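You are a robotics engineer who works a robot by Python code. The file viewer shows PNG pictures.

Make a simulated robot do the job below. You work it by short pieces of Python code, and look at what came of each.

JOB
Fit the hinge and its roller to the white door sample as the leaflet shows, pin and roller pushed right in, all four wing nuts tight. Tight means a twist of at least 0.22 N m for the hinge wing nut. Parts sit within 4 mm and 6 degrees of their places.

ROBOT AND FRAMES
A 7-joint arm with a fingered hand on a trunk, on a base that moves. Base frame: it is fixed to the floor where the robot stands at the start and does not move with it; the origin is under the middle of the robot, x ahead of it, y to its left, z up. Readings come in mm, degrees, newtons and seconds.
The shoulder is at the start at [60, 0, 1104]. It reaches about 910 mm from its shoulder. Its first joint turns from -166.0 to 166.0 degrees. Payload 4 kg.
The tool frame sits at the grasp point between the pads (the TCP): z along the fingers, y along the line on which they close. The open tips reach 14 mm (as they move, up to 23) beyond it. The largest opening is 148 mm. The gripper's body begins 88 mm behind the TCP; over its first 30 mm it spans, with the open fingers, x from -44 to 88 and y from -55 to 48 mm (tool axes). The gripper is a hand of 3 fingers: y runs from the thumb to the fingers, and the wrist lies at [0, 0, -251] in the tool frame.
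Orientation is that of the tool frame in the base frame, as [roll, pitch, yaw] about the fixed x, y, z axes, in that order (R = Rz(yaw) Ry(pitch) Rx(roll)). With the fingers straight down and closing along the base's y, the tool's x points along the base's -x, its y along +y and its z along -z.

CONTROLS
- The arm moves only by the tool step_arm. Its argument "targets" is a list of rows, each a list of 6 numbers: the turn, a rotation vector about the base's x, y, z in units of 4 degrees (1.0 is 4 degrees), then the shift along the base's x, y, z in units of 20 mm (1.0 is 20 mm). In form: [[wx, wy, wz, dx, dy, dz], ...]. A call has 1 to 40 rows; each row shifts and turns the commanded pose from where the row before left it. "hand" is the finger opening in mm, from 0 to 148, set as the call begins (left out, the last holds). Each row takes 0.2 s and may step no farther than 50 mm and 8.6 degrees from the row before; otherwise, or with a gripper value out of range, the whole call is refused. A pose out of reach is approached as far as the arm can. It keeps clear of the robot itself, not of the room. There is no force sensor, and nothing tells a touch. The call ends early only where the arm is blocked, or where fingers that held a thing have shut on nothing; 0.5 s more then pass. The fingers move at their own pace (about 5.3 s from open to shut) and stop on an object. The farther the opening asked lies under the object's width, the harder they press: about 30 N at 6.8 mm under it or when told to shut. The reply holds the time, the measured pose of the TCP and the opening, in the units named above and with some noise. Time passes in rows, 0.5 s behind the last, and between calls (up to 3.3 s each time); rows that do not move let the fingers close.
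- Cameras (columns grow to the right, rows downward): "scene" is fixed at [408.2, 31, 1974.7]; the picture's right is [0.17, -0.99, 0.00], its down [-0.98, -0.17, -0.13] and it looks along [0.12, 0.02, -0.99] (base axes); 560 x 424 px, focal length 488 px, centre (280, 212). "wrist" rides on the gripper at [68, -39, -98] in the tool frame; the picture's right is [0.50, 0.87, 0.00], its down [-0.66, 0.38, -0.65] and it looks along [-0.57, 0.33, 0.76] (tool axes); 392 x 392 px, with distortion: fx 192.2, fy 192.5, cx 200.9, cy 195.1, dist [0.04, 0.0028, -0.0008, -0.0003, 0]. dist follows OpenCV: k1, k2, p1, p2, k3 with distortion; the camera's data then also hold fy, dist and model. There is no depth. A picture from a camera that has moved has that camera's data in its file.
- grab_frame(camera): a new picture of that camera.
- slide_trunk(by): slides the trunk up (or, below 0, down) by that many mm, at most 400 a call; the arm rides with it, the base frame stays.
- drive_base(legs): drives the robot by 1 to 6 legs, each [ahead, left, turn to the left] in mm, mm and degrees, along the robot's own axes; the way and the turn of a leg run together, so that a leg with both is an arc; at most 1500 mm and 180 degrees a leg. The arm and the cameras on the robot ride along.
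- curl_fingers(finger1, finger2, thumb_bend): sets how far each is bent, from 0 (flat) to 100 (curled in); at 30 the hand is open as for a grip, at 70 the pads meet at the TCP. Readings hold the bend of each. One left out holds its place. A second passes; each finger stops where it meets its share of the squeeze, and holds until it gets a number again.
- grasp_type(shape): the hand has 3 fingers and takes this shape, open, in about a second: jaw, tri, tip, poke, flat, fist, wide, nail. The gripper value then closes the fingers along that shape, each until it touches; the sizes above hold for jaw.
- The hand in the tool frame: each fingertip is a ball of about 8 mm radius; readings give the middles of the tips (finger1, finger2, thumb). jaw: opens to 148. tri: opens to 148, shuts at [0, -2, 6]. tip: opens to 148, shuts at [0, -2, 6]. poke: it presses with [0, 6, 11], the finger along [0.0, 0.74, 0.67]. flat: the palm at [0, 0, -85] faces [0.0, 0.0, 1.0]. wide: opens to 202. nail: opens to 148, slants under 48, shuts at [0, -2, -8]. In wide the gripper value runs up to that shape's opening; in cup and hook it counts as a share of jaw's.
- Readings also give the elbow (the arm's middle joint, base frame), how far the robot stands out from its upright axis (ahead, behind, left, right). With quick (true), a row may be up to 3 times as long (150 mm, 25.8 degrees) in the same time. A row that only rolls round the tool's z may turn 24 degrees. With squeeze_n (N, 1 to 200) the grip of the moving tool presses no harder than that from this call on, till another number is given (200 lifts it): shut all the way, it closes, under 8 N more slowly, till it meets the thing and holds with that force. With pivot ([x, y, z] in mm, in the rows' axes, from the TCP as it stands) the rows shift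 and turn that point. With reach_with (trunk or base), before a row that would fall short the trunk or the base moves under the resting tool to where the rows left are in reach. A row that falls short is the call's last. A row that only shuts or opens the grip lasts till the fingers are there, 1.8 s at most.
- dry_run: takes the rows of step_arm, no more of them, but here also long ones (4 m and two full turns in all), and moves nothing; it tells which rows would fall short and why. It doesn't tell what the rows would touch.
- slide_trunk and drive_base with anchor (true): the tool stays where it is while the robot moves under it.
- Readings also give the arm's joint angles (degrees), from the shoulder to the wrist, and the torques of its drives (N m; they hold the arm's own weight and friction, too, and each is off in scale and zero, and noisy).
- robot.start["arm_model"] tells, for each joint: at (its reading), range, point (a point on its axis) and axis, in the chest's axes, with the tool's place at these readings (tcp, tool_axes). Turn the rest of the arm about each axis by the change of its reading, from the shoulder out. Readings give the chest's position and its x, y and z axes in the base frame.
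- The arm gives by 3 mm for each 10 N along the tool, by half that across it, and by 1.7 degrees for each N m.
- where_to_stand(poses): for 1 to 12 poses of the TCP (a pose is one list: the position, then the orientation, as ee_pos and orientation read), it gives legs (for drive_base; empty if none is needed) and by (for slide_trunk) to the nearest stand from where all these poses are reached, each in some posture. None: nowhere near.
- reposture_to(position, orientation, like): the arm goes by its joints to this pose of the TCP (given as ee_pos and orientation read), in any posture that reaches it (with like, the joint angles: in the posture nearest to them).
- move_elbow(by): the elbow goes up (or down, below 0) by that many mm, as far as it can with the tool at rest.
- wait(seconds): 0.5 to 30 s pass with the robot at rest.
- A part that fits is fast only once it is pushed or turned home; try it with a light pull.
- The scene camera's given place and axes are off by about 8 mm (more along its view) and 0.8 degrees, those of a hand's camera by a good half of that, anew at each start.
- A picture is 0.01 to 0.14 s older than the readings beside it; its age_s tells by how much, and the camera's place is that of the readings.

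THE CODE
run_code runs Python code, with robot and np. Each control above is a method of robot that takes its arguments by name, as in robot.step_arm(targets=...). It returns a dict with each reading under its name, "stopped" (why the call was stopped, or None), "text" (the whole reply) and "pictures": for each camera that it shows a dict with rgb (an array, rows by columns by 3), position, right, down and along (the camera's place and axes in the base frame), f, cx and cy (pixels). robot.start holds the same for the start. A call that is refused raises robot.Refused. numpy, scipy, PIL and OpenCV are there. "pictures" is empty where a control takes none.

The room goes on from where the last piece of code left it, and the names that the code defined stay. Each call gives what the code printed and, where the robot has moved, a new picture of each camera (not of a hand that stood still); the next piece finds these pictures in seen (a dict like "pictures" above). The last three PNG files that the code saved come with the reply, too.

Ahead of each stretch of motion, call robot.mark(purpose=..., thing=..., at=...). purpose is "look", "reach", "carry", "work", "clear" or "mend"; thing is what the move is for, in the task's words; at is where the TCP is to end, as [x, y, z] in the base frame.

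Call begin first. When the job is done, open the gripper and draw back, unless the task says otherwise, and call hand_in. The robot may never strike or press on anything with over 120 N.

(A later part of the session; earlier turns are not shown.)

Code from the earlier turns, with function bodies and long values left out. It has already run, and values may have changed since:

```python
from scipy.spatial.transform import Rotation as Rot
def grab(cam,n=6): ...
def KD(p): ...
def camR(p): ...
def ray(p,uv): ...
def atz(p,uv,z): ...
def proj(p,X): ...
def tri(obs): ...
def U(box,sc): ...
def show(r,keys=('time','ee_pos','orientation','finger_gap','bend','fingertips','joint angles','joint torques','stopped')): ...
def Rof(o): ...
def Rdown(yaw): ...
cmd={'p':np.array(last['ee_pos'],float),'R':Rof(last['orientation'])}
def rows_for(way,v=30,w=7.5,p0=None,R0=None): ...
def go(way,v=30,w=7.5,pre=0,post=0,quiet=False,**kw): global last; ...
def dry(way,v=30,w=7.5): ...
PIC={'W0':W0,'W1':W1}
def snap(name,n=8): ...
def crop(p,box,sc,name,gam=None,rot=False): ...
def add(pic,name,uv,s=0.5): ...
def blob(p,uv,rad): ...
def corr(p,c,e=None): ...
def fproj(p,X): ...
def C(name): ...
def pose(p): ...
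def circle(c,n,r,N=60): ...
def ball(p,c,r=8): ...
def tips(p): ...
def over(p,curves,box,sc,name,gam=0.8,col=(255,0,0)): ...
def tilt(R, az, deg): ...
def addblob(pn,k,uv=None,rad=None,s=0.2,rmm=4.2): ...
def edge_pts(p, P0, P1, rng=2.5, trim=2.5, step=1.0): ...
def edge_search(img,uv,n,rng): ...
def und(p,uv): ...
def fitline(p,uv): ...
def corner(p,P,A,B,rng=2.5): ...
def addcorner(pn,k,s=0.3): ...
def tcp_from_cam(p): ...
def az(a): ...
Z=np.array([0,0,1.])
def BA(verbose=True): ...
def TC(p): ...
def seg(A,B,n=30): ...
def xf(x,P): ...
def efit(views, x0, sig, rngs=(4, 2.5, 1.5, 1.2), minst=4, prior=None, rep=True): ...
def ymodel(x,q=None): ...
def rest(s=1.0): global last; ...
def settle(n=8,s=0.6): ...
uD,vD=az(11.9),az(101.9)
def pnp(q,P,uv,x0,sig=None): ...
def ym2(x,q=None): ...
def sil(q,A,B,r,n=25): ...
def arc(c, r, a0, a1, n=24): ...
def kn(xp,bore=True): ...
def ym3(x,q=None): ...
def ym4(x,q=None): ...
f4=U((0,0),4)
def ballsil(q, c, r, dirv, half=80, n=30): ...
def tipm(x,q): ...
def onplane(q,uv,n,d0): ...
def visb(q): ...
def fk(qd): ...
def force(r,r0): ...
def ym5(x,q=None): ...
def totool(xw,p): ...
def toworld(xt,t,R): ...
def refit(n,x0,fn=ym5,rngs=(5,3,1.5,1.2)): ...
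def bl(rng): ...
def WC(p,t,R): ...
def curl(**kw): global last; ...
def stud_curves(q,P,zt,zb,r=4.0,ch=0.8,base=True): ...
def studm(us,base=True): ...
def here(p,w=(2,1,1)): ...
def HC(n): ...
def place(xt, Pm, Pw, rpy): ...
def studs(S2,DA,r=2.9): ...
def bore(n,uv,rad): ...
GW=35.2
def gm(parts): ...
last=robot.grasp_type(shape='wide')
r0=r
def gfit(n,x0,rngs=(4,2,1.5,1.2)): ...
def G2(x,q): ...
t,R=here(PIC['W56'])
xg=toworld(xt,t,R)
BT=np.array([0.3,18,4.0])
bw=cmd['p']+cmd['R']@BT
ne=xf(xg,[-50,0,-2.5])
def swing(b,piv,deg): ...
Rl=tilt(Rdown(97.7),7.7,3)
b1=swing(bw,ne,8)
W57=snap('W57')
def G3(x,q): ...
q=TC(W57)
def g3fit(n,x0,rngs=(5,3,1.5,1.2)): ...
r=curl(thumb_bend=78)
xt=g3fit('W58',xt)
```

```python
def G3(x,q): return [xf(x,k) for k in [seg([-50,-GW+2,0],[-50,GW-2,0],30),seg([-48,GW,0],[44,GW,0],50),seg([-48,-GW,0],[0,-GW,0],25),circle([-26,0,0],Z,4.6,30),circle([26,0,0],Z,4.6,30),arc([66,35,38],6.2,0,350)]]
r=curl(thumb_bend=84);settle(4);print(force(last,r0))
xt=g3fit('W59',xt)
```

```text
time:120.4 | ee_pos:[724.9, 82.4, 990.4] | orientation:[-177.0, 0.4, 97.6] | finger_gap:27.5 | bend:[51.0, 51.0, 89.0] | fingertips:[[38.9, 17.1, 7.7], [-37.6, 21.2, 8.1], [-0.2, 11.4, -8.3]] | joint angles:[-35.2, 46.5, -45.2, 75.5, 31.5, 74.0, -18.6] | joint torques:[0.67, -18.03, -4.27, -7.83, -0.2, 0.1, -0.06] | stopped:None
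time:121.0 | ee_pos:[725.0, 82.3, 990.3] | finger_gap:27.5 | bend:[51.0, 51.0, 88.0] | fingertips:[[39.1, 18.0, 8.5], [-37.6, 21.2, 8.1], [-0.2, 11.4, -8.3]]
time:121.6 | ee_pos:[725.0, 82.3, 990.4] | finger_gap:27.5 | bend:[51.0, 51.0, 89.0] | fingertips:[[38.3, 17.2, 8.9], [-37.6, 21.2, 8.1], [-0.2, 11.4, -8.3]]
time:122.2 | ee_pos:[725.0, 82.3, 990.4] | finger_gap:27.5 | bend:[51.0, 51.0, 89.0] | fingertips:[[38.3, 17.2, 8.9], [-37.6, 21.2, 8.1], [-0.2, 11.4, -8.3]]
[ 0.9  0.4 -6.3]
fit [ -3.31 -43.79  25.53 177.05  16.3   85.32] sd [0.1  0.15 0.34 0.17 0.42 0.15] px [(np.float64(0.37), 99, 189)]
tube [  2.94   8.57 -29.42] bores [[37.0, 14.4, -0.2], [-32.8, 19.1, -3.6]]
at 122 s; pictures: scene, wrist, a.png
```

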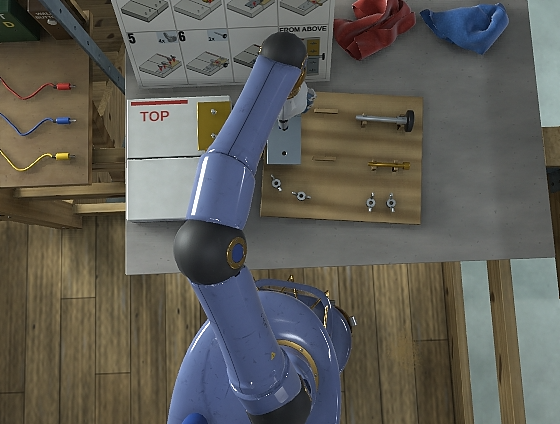

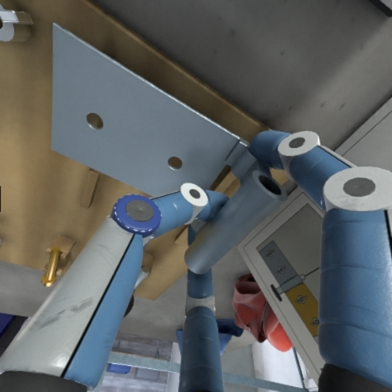

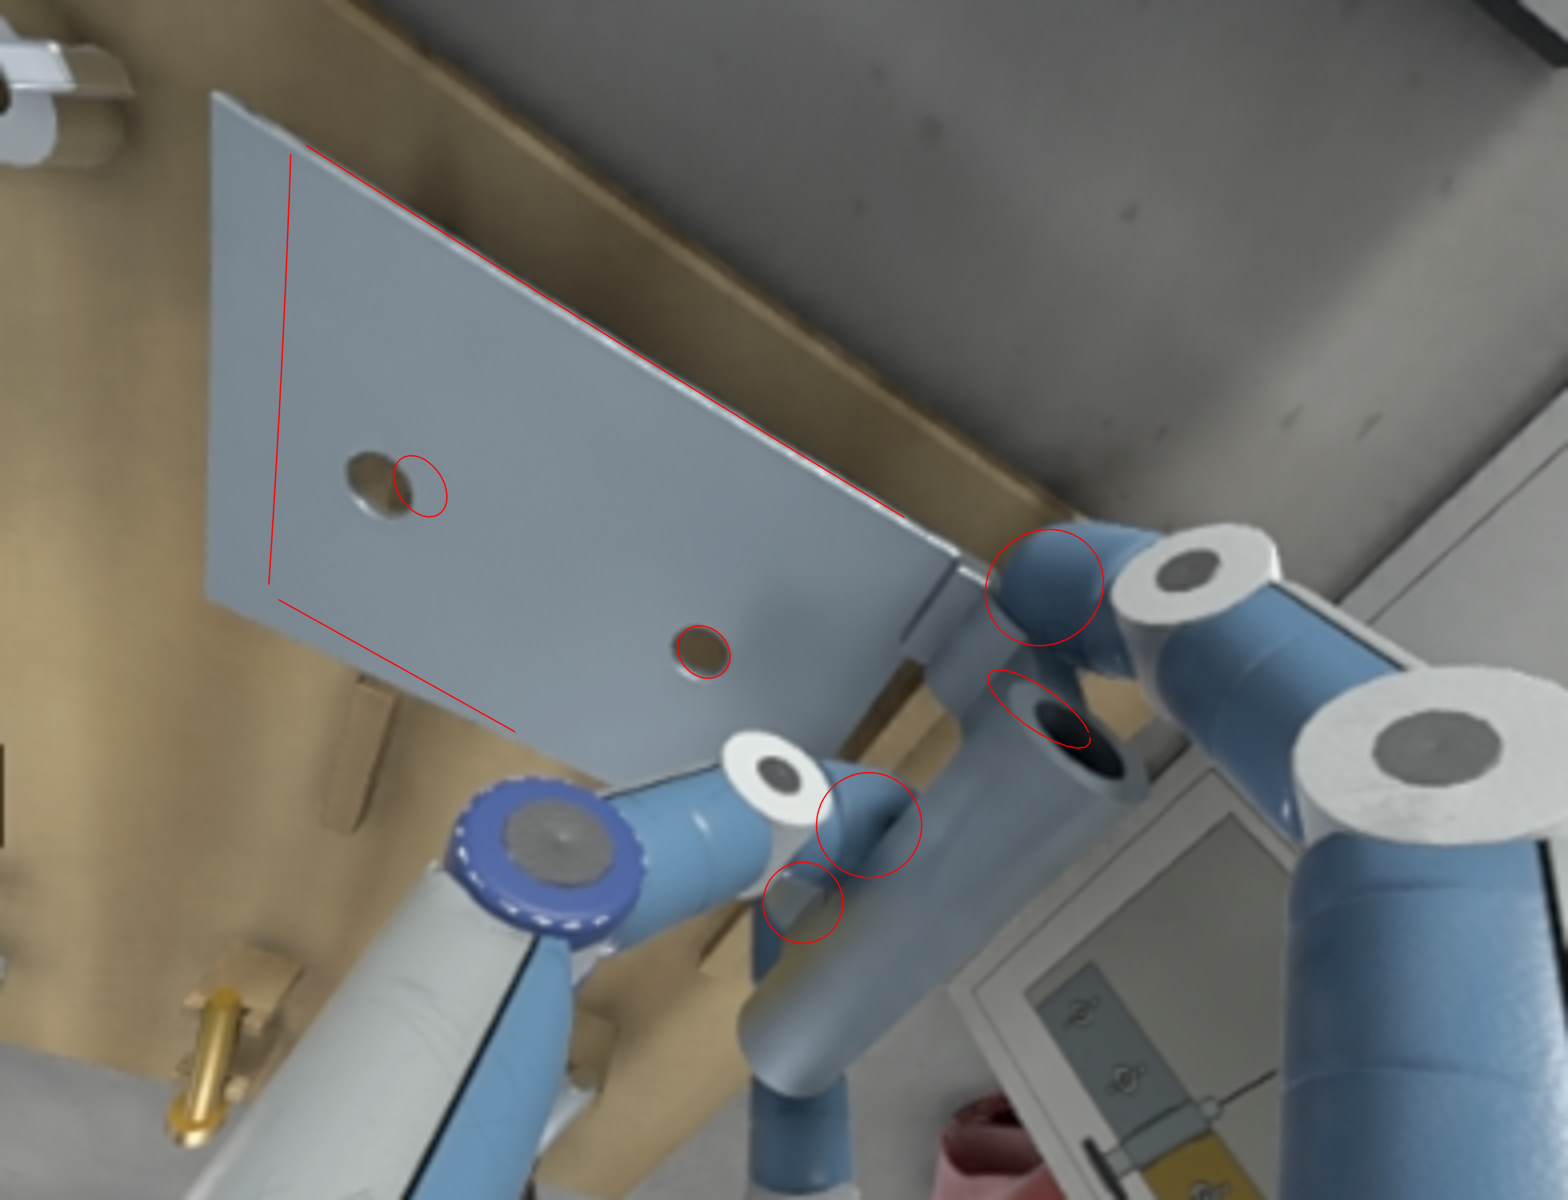

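```python
q=TC(PIC['W59']);xt=pnp(q,[[-50,GW,0],[-50,-GW,0],[-26,0,0],[26,0,0],[66,35,38]],[f4(211,88),f4(205,598),f4(379,485),f4(700,653),f4(1080,740)],[0,-45,22,180,8,88])
xt=efit([(q,G3)],xt,[9]*6)
S3=np.array([585.3,204.8,985]);DA=12.05
T,R=place(xt,[26,0,0],S3+16*Z-62*vD,[0,0,DA]);print(T,Rot.from_matrix(R).as_euler('xyz',degrees=True))
robot.mark(purpose='carry',thing='grey hinge leaf',at=(T+62*vD-29*Z).round().tolist())
p=cmd['p'].copy()
r=go([(p+8*Z,None),(p+[-8,4,22],None),(p+[-22,12,28],None),(T+[6,-6,1],R,18),(T,R)],post=1)
xt=g3fit('W60',xt);r0=last
q=HC('W60');over(q,studs(S3+80*az(DA),DA),(0,0,392,300),4,'a.png',1)
```

```text
pnp [ -1.5  -45.37  19.23 178.93   8.6   87.53] 0.87
fit [ -1.48 -45.28  19.92 179.27   7.83  87.8 ] sd [0.05 0.06 0.12 0.08 0.18 0.07] px [(np.float64(0.26), 187, 189)]
[ 619.3   148.22 1014.56] [-172.15   -0.43   99.87]
time:124.3 | ee_pos:[618.6, 147.2, 1015.7] | orientation:[-172.2, 0.1, 99.5] | finger_gap:27.5 | bend:[51.0, 51.0, 87.0] | fingertips:[[38.3, 17.2, 8.9], [-37.6, 21.2, 8.1], [-0.2, 11.4, -8.3]] | joint angles:[-52.4, 34.0, -47.9, 92.9, 25.4, 73.0, -11.3] | joint torques:[0.74, -14.78, -3.62, -7.83, -0.07, 0.33, -0.1] | stopped:None
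  err [-0.7  -1.02  1.14] [-0.51 -0.14 -0.37]
fit [ -1.38 -45.45  17.99 179.28   6.78  87.58] sd [0.05 0.06 0.11 0.07 0.17 0.07] px [(np.float64(0.29), 189, 189)]
tube [  1.67  15.52 -27.53] bores [[36.4, 17.5, 1.4], [-33.5, 20.4, 0.5]]
at 124 s; pictures: scene, wrist, a.png
```

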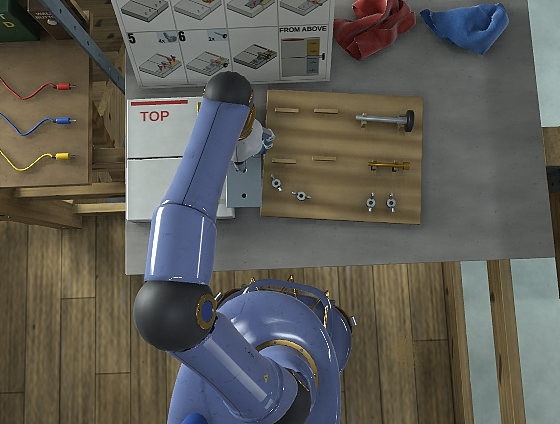

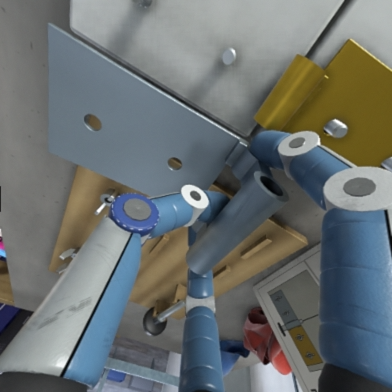

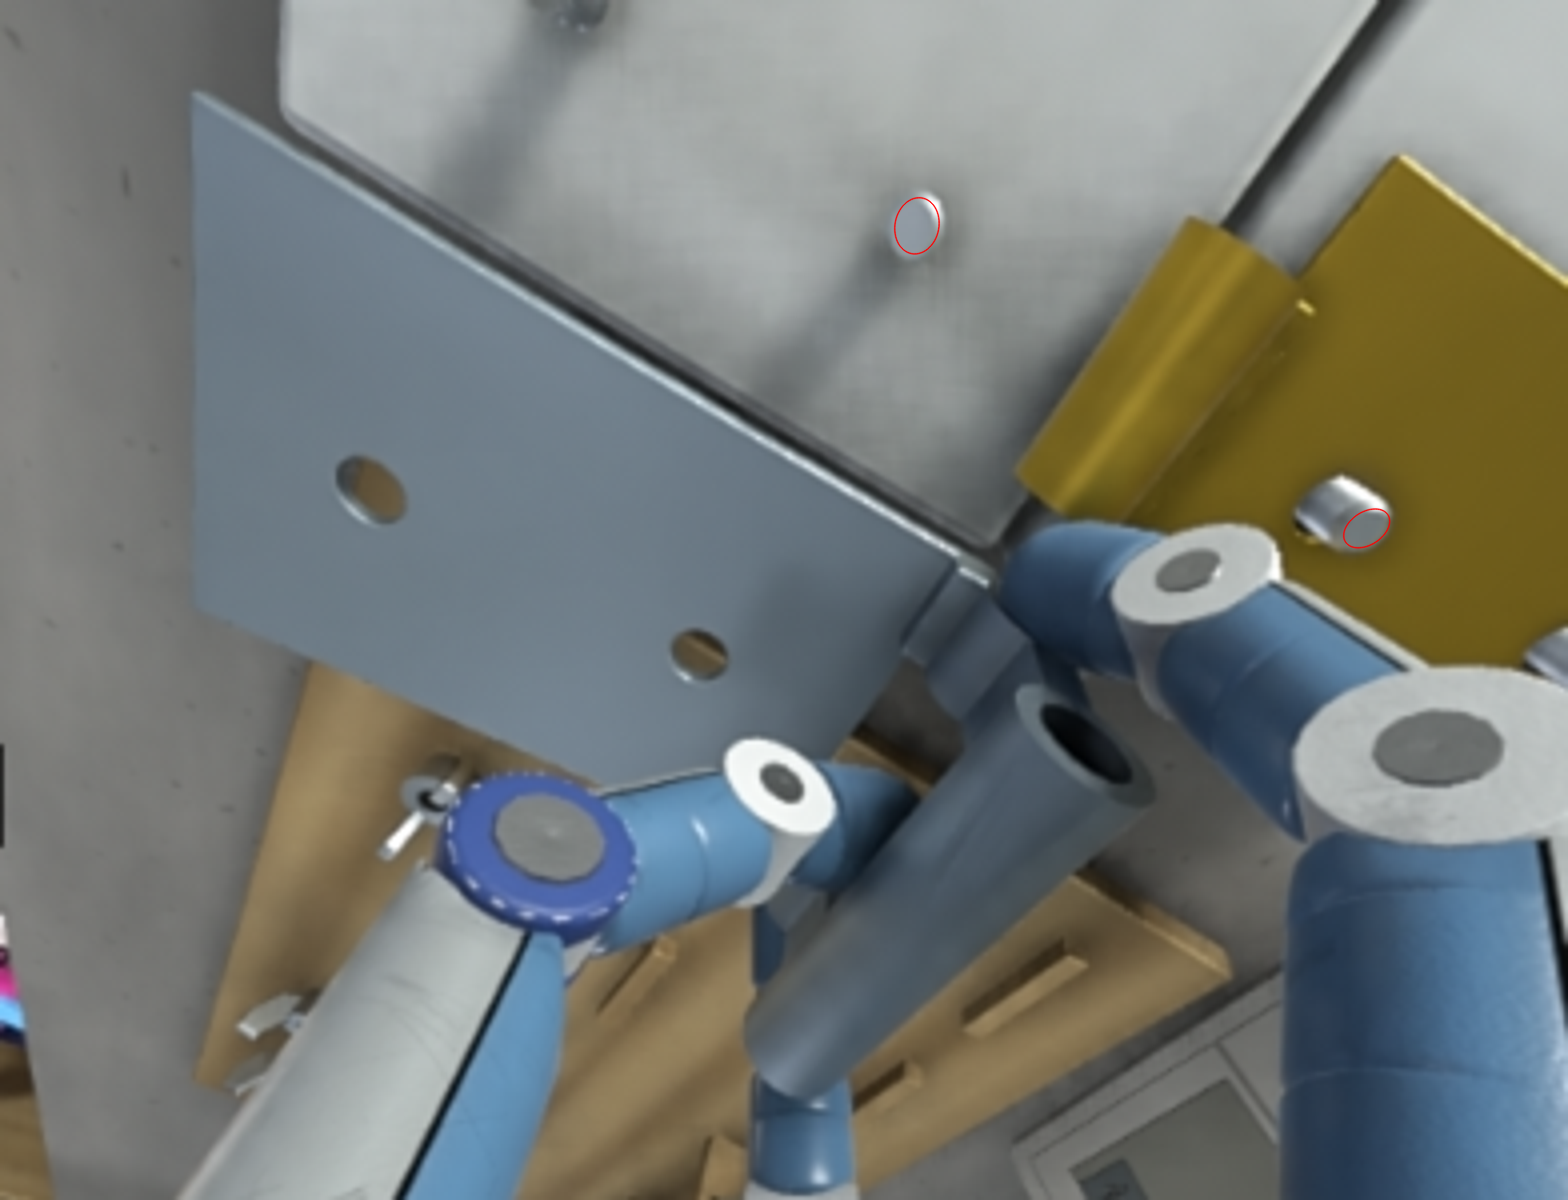

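```python
import inspect
xt=g3fit('W61',xt)
q=HC('W61'); S2=S3+80*az(DA)
over(q,studs(S2,DA),(0,0,392,392),3,'b.png')
T,R=place(xt,[26,0,0],S3+12*Z,[0,0,DA]); print(T,Rot.from_matrix(R).as_euler('xyz',degrees=True))
sp=grab('scene',4); crop(sp,(130,60,480,300),3,'c.png')
```

```text
fit [ -1.38 -45.46  17.98 179.29   6.8   87.57] sd [0.05 0.06 0.11 0.07 0.17 0.07] px [(np.float64(0.28), 189, 189)]
tube [  1.68  15.51 -27.56] bores [[36.4, 17.5, 1.4], [-33.5, 20.3, 0.5]]
[ 606.26  208.56 1009.47] [-173.18   -0.43   99.64]
at 124 s; pictures: a.png, b.png, c.png
```

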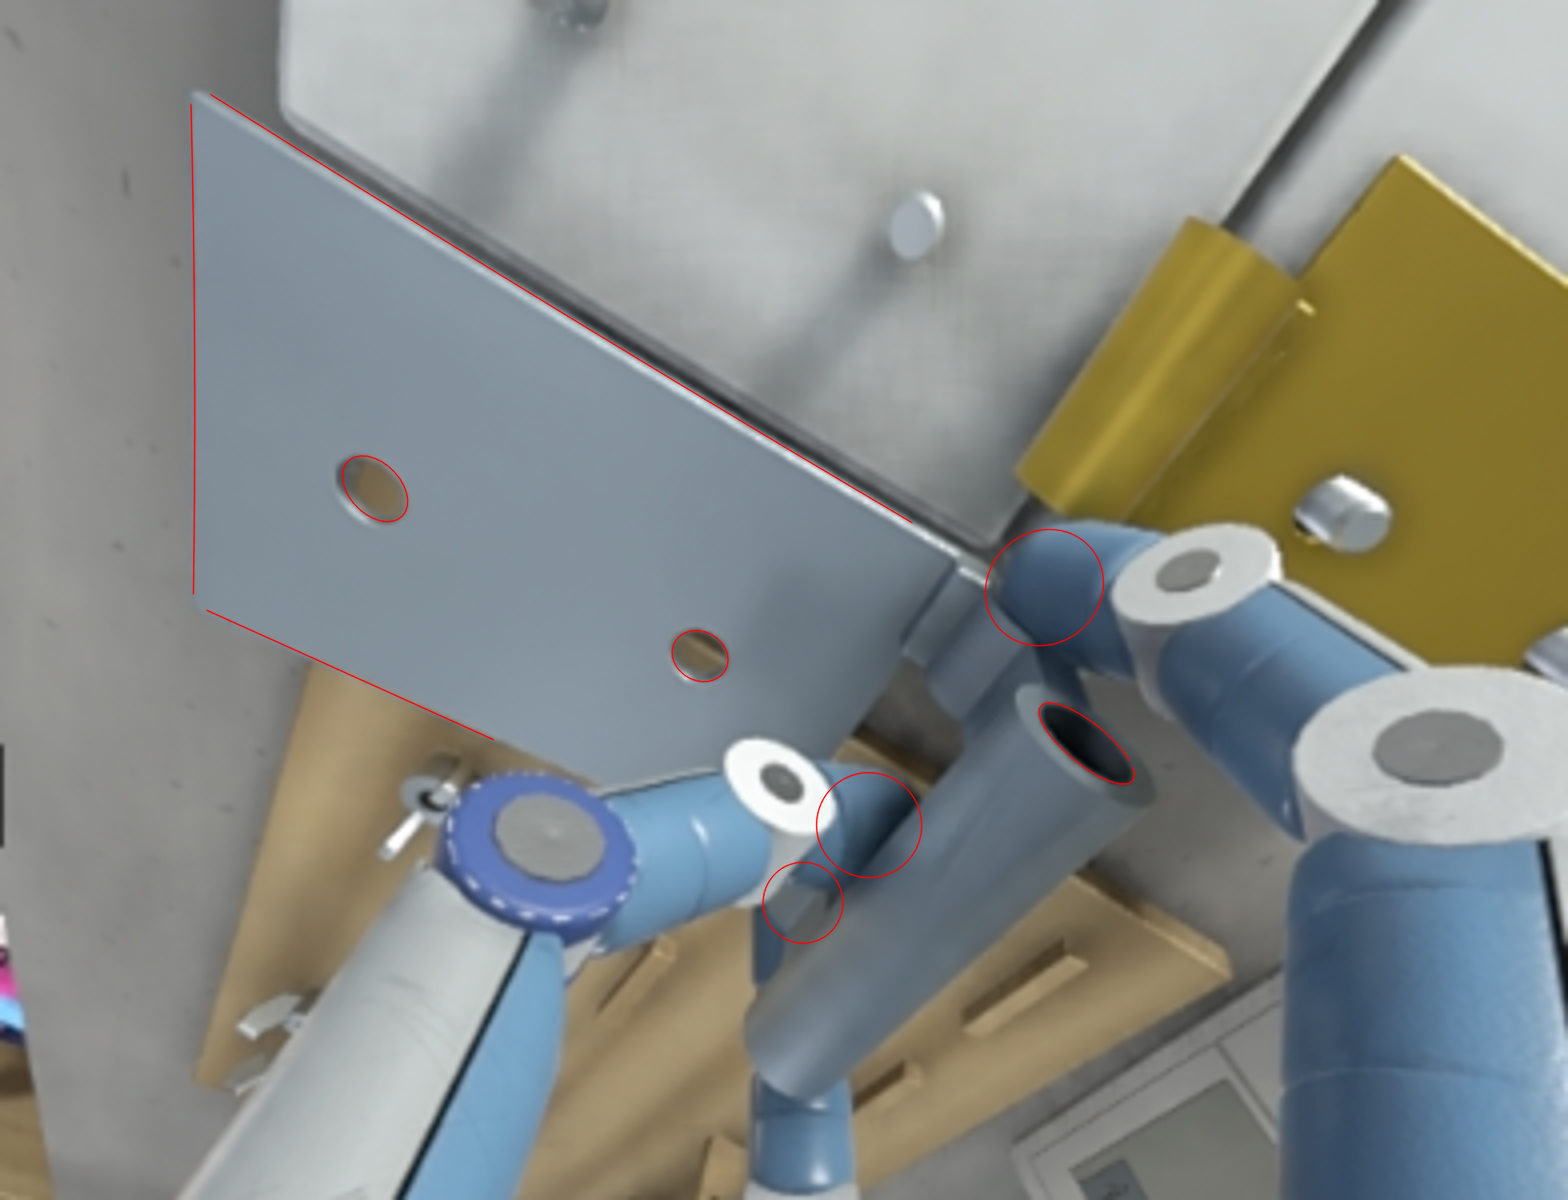

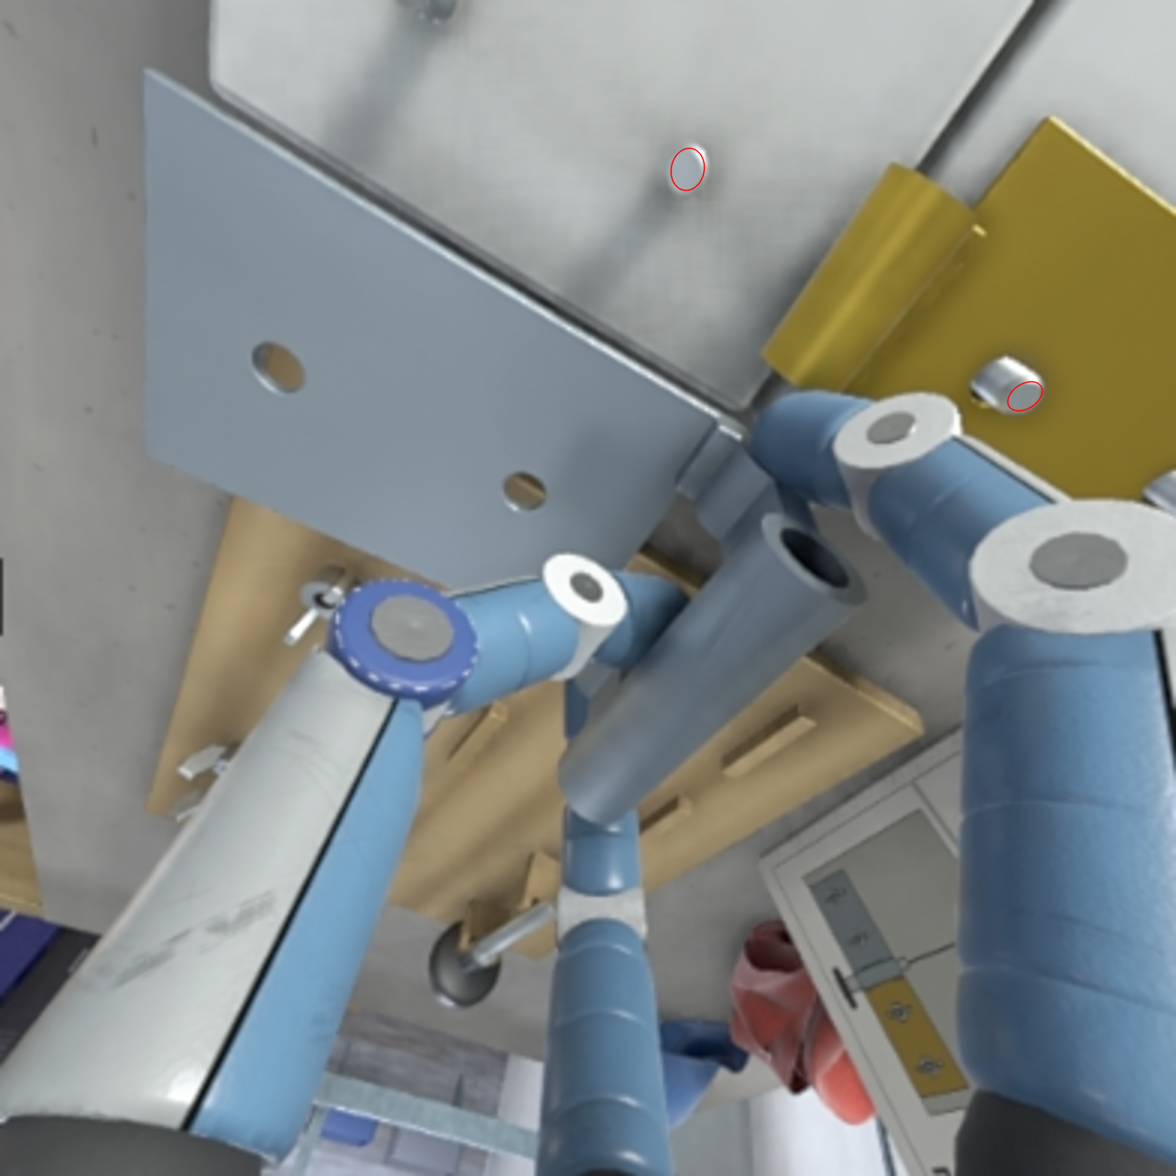

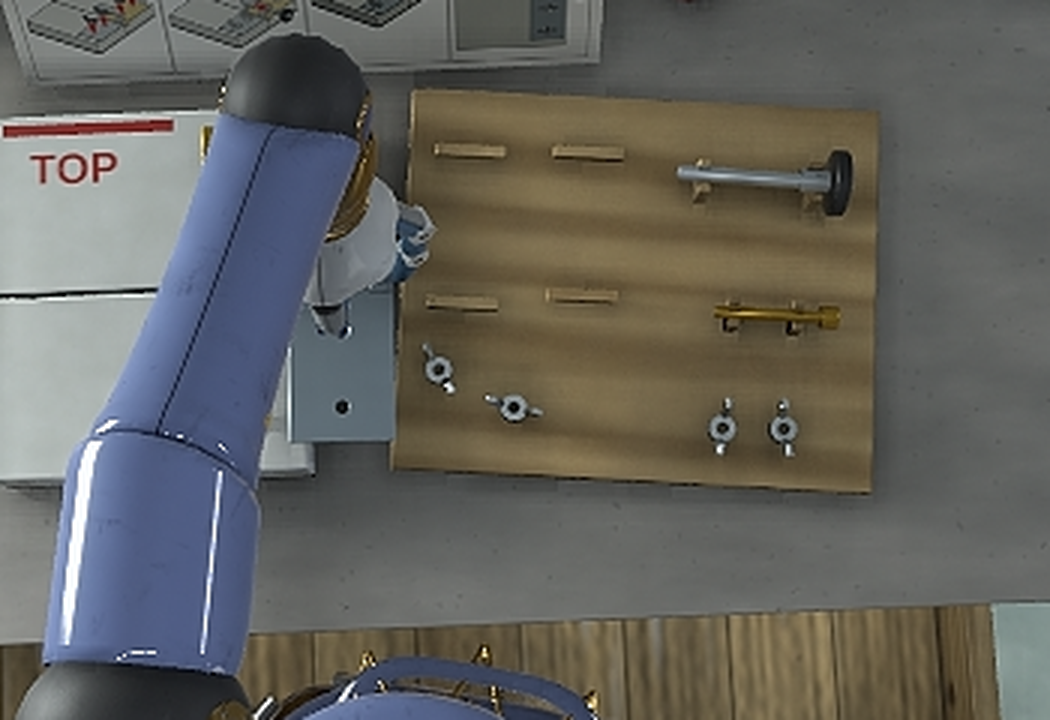

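```python
def carc(c,r,a0,a1,n=16):
    a=np.radians(np.linspace(a0,a1,n));return np.array(c,float)+r*np.c_[np.cos(a),np.sin(a),0*a]
TH=2.5
def G4(x,q):
    cam=(q['position']-x[:3])@Rof(x[3:6])
    L=[seg([-50,-GW+2,0],[-50,GW-2,0],30),seg([-48,GW,-TH],[44,GW,-TH],50),seg([-48,GW,0],[44,GW,0],50),seg([-48,-GW,0],[0,-GW,0],25),arc([66,35,38],6.2,0,350)]
    for u in (-26,26):
        a=np.degrees(np.arctan2(cam[1],cam[0]-u))
        L+= [carc([u,0,0],4.7,a-65,a+65),carc([u,0,-TH],4.7,a+115,a+245)]
    return [xf(x,k) for k in L]
q=TC(PIC['W61']);x0=xt.copy();x0[0]-=0.6
x=efit([(q,G4)],x0,[9]*6,rngs=(1.2,1.0,1.0));over(q,G4(x,q),(30,10,300,230),5,'a.png')
print(xf(x,[[66,35,9.3],[66,-35,9.3],[26,0,0],[-26,0,0]]),last['fingertips'])
```

```text
fit [ -1.73 -45.42  18.21 179.15   6.56  87.64] sd [0.06 0.08 0.14 0.09 0.24 0.08] px [(np.float64(0.49), 229, 243)]
[[ 36.03  17.64   1.95]
 [-33.91  20.41   0.92]
 [ -0.67 -19.61  15.24]
 [ -2.8  -71.22  21.19]] [[38.3, 17.2, 8.9], [-37.6, 21.2, 8.1], [-0.2, 11.4, -8.3]]
at 124 s; pictures: a.png
```

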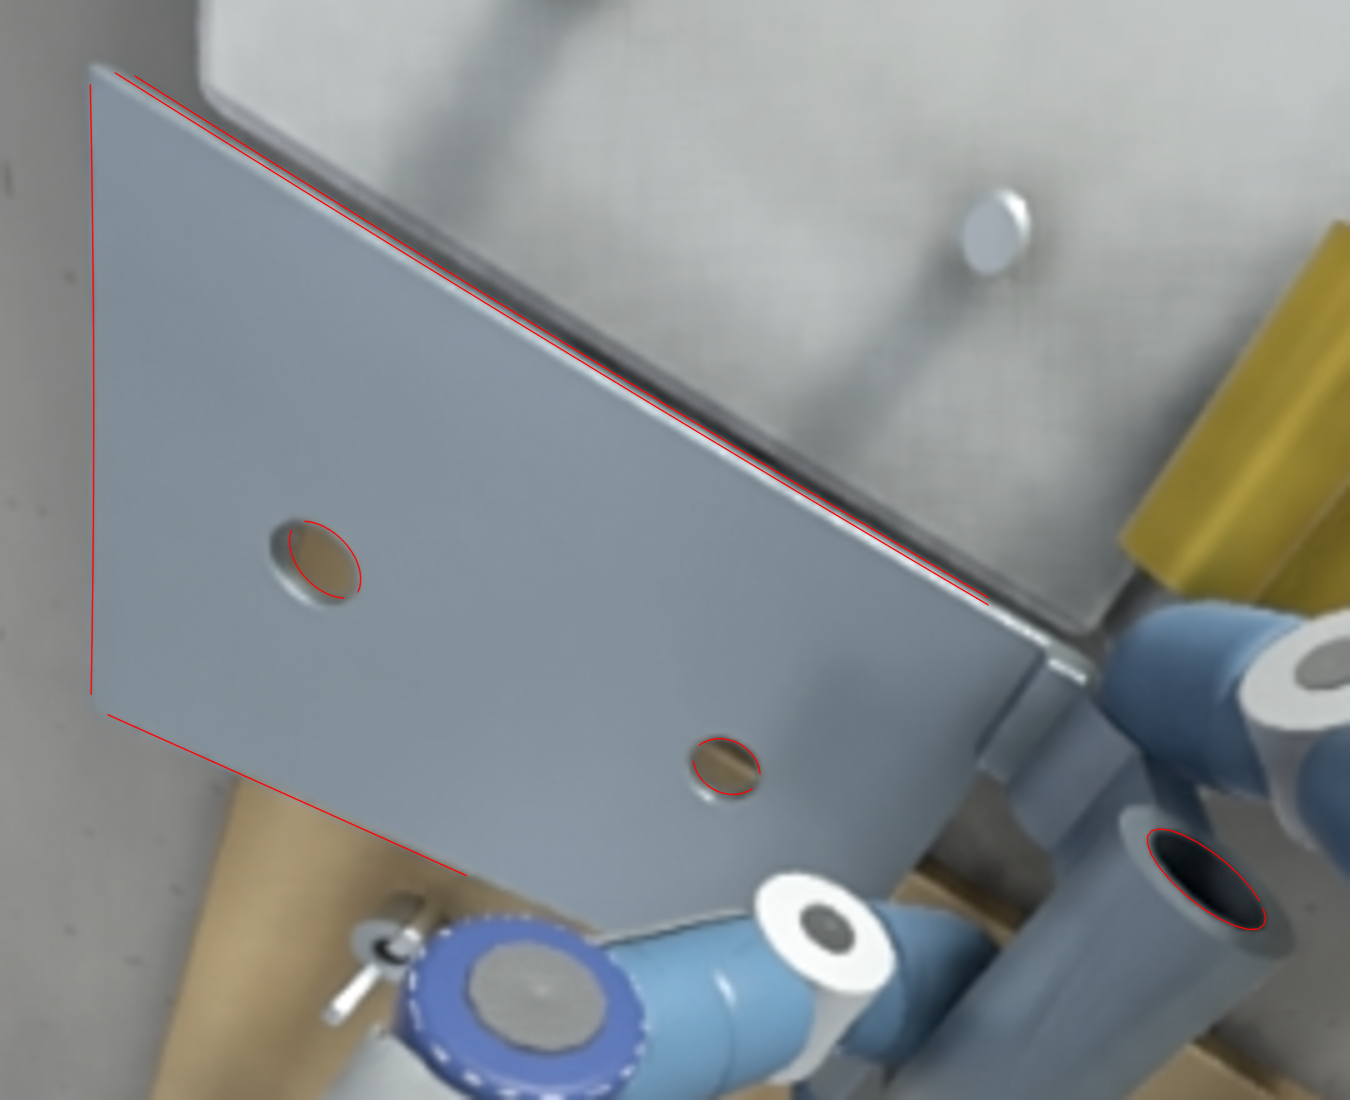

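```python
xt=np.array([-2.0,-45.4,18.9,179.2,7.0,87.6])
T,R=place(xt,[26,0,0],S3+8.5*Z,[0,0,DA])
robot.mark(purpose='carry',thing='grey hinge leaf',at=list(map(float,T-22*Z)))
go([(T+4*Z-8*vD,R,18),(T,R,5)],post=1)
xt2=g3fit('W62',xt); q=HC('W62')
over(q,studs(S2,DA),(0,0,392,300),4,'b.png'); print(force(last,r0))
```

```text
time:125.9 | ee_pos:[605.5, 207.9, 1007.5] | orientation:[-172.9, -0.3, 99.6] | finger_gap:27.5 | bend:[51.0, 51.0, 88.0] | fingertips:[[38.3, 17.2, 8.9], [-37.6, 21.2, 8.1], [-0.2, 11.4, -8.3]] | joint angles:[-58.4, 35.7, -47.1, 91.6, 27.8, 72.3, -4.9] | joint torques:[0.58, -15.44, -3.63, -7.76, -0.03, 0.23, -0.08] | stopped:None
  err [-0.76 -1.28  0.78] [-0.22  0.04 -0.07]
fit [ -2.26 -45.1   19.34 179.64   5.43  87.75] sd [0.09 0.08 0.15 0.09 0.24 0.08] px [(np.float64(0.51), 183, 189)]
tube [  0.41  16.95 -24.73] bores [[35.3, 18.3, 4.1], [-34.6, 21.0, 3.6]]
[-0.4 -0.2 -0.3]
at 126 s; pictures: scene, wrist, a.png, b.png
```

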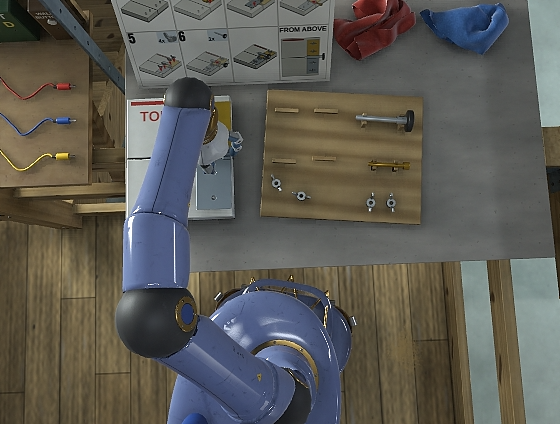

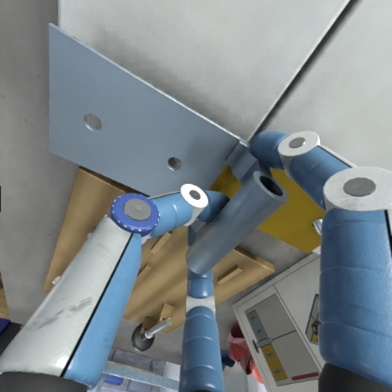

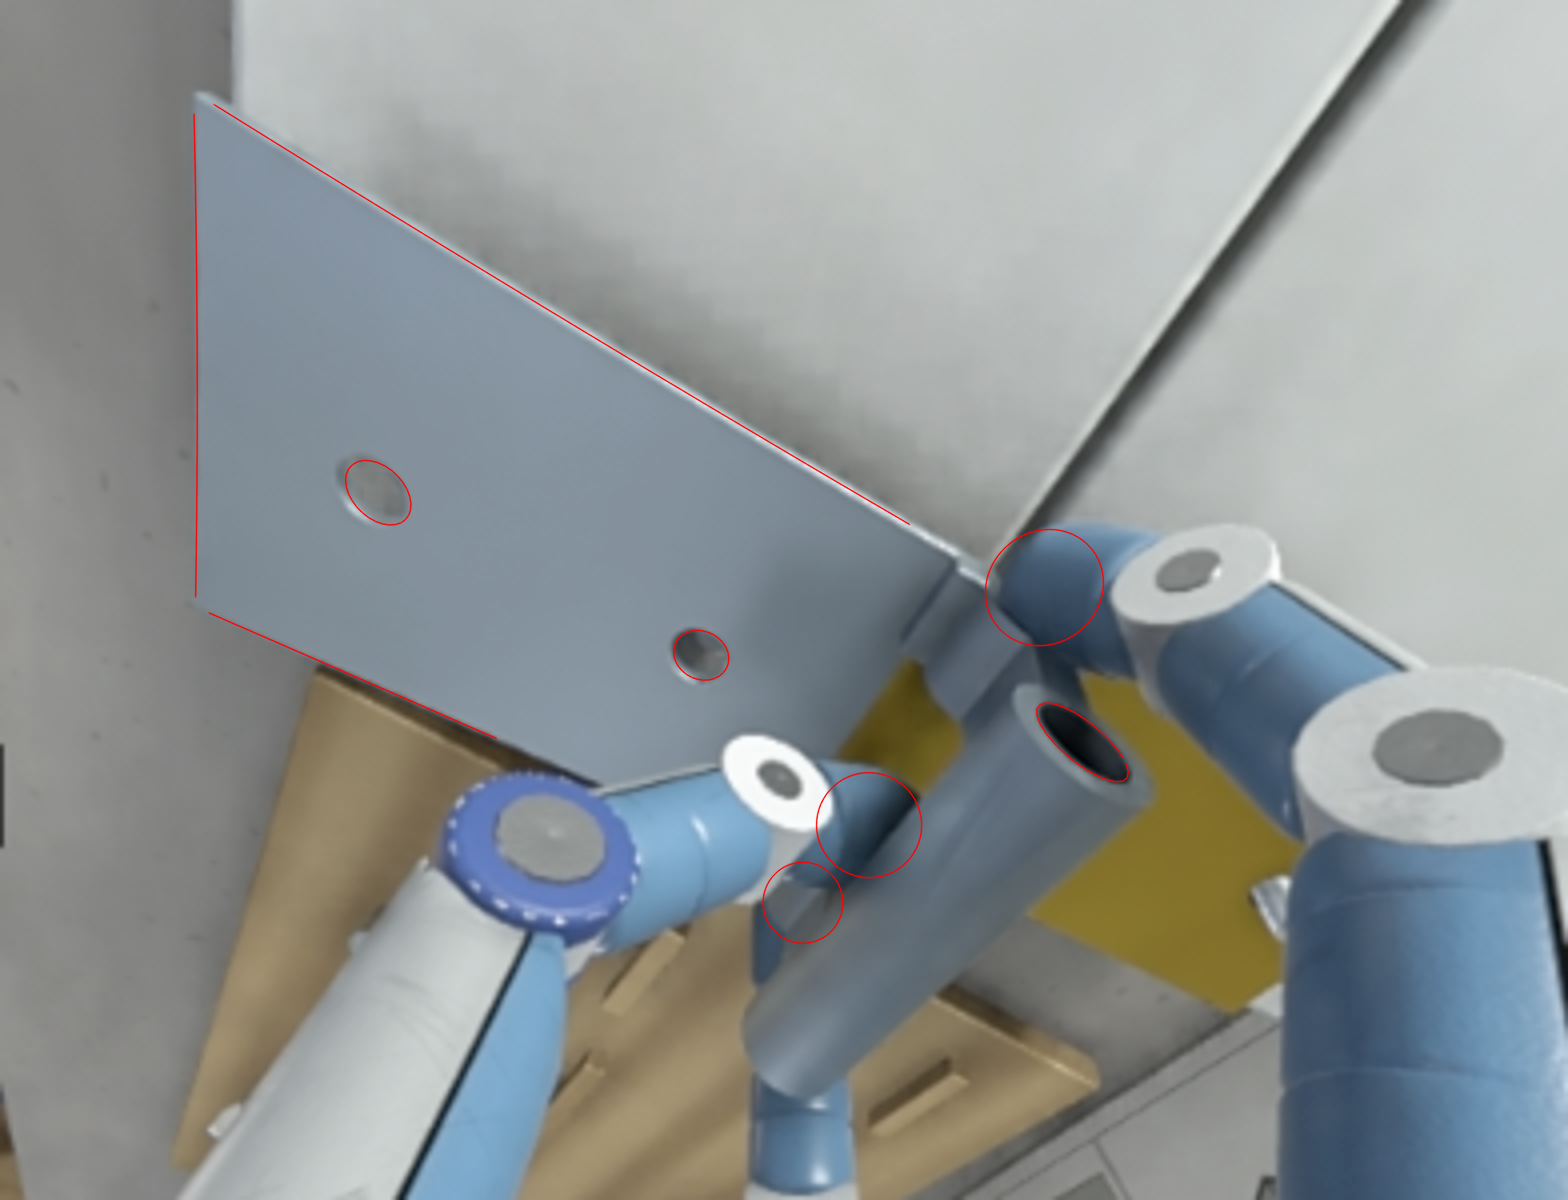

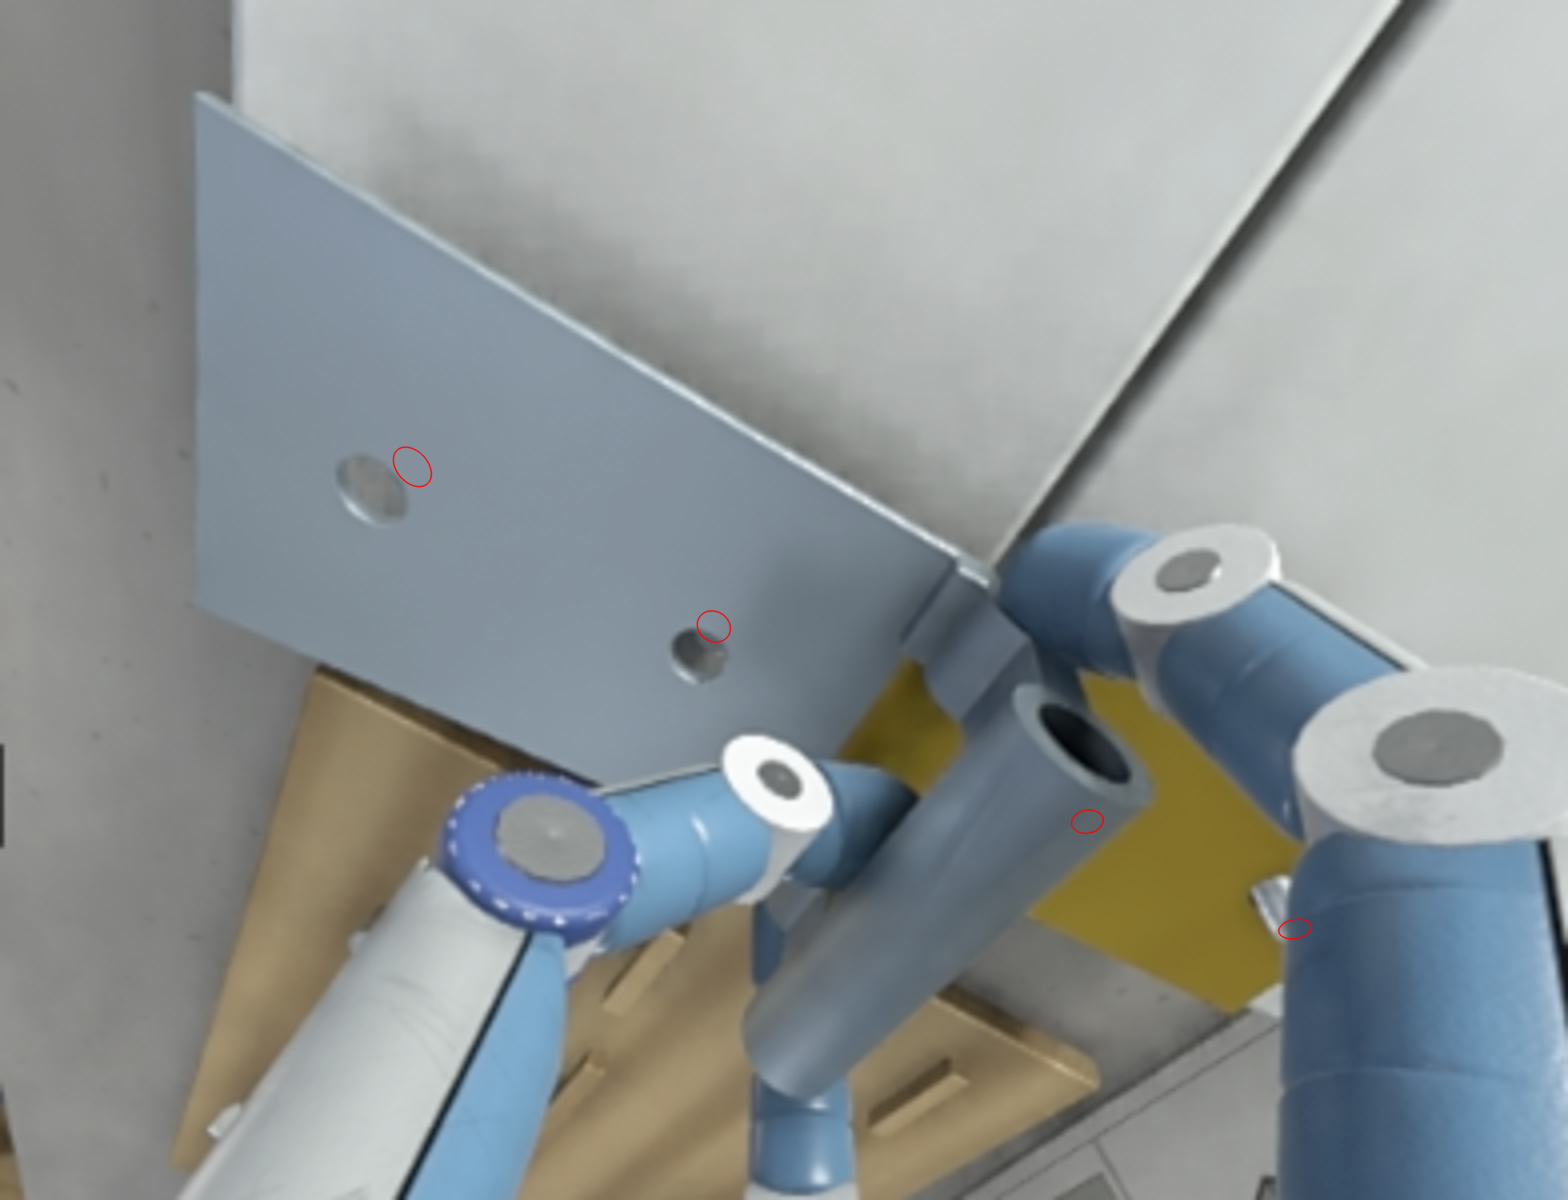

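```python
t_,R_=here(PIC['W62']);print(t_-cmd['p'])
for x in (xt,xt2):
    xw=toworld(x,t_,R_);H=xf(xw,[[26,0,0],[-26,0,0]]);print(xw,[( (h-s)@uD,(h-s)@vD,(h-s)[2]) for h,s in zip(H,[S3,S3-52*az(DA)])])
go([(cmd['p']-6*Z+0.3*vD,None,2.5)],post=1)
snap('W63'); q=HC('W63')
over(q,studs(S2,DA),(50,80,290,230),6,'b.png',gam=1); crop(q,(50,80,290,230),6,'a.png');print(force(last,r0))
```

```text
[ 0.2  -1.14  0.81]
[560.05 198.26 994.39  -0.16   0.09  11.97] [(np.float64(-0.05878664427051983), np.float64(-1.1591100016734712), np.float64(9.344034889895624)), (np.float64(-0.05886239261600662), np.float64(-1.0848251062363297), np.float64(9.42667612826915))]
[560.33 198.05 993.91   0.26   1.66  11.83] [(np.float64(0.15987087321868387), np.float64(-1.4910967891904057), np.float64(8.151107453403256)), (np.float64(0.1816216317155986), np.float64(-1.2927694077149097), np.float64(9.65983641871344))]
time:126.9 | ee_pos:[605.1, 209.2, 1001.1] | orientation:[-172.9, -0.3, 99.6] | finger_gap:27.5 | bend:[51.0, 51.0, 88.0] | fingertips:[[38.3, 17.2, 8.9], [-37.6, 21.2, 8.1], [-0.2, 11.4, -8.3]] | joint angles:[-58.3, 36.0, -46.8, 91.9, 28.0, 71.6, -5.0] | joint torques:[0.14, -15.79, -3.81, -7.55, -0.07, 0.21, -0.07] | stopped:None
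  err [-1.09 -0.28  0.38] [-0.22  0.04 -0.07]
[-0.4 -0.1 -0.4]
at 127 s; pictures: scene, wrist, b.png, a.png
```

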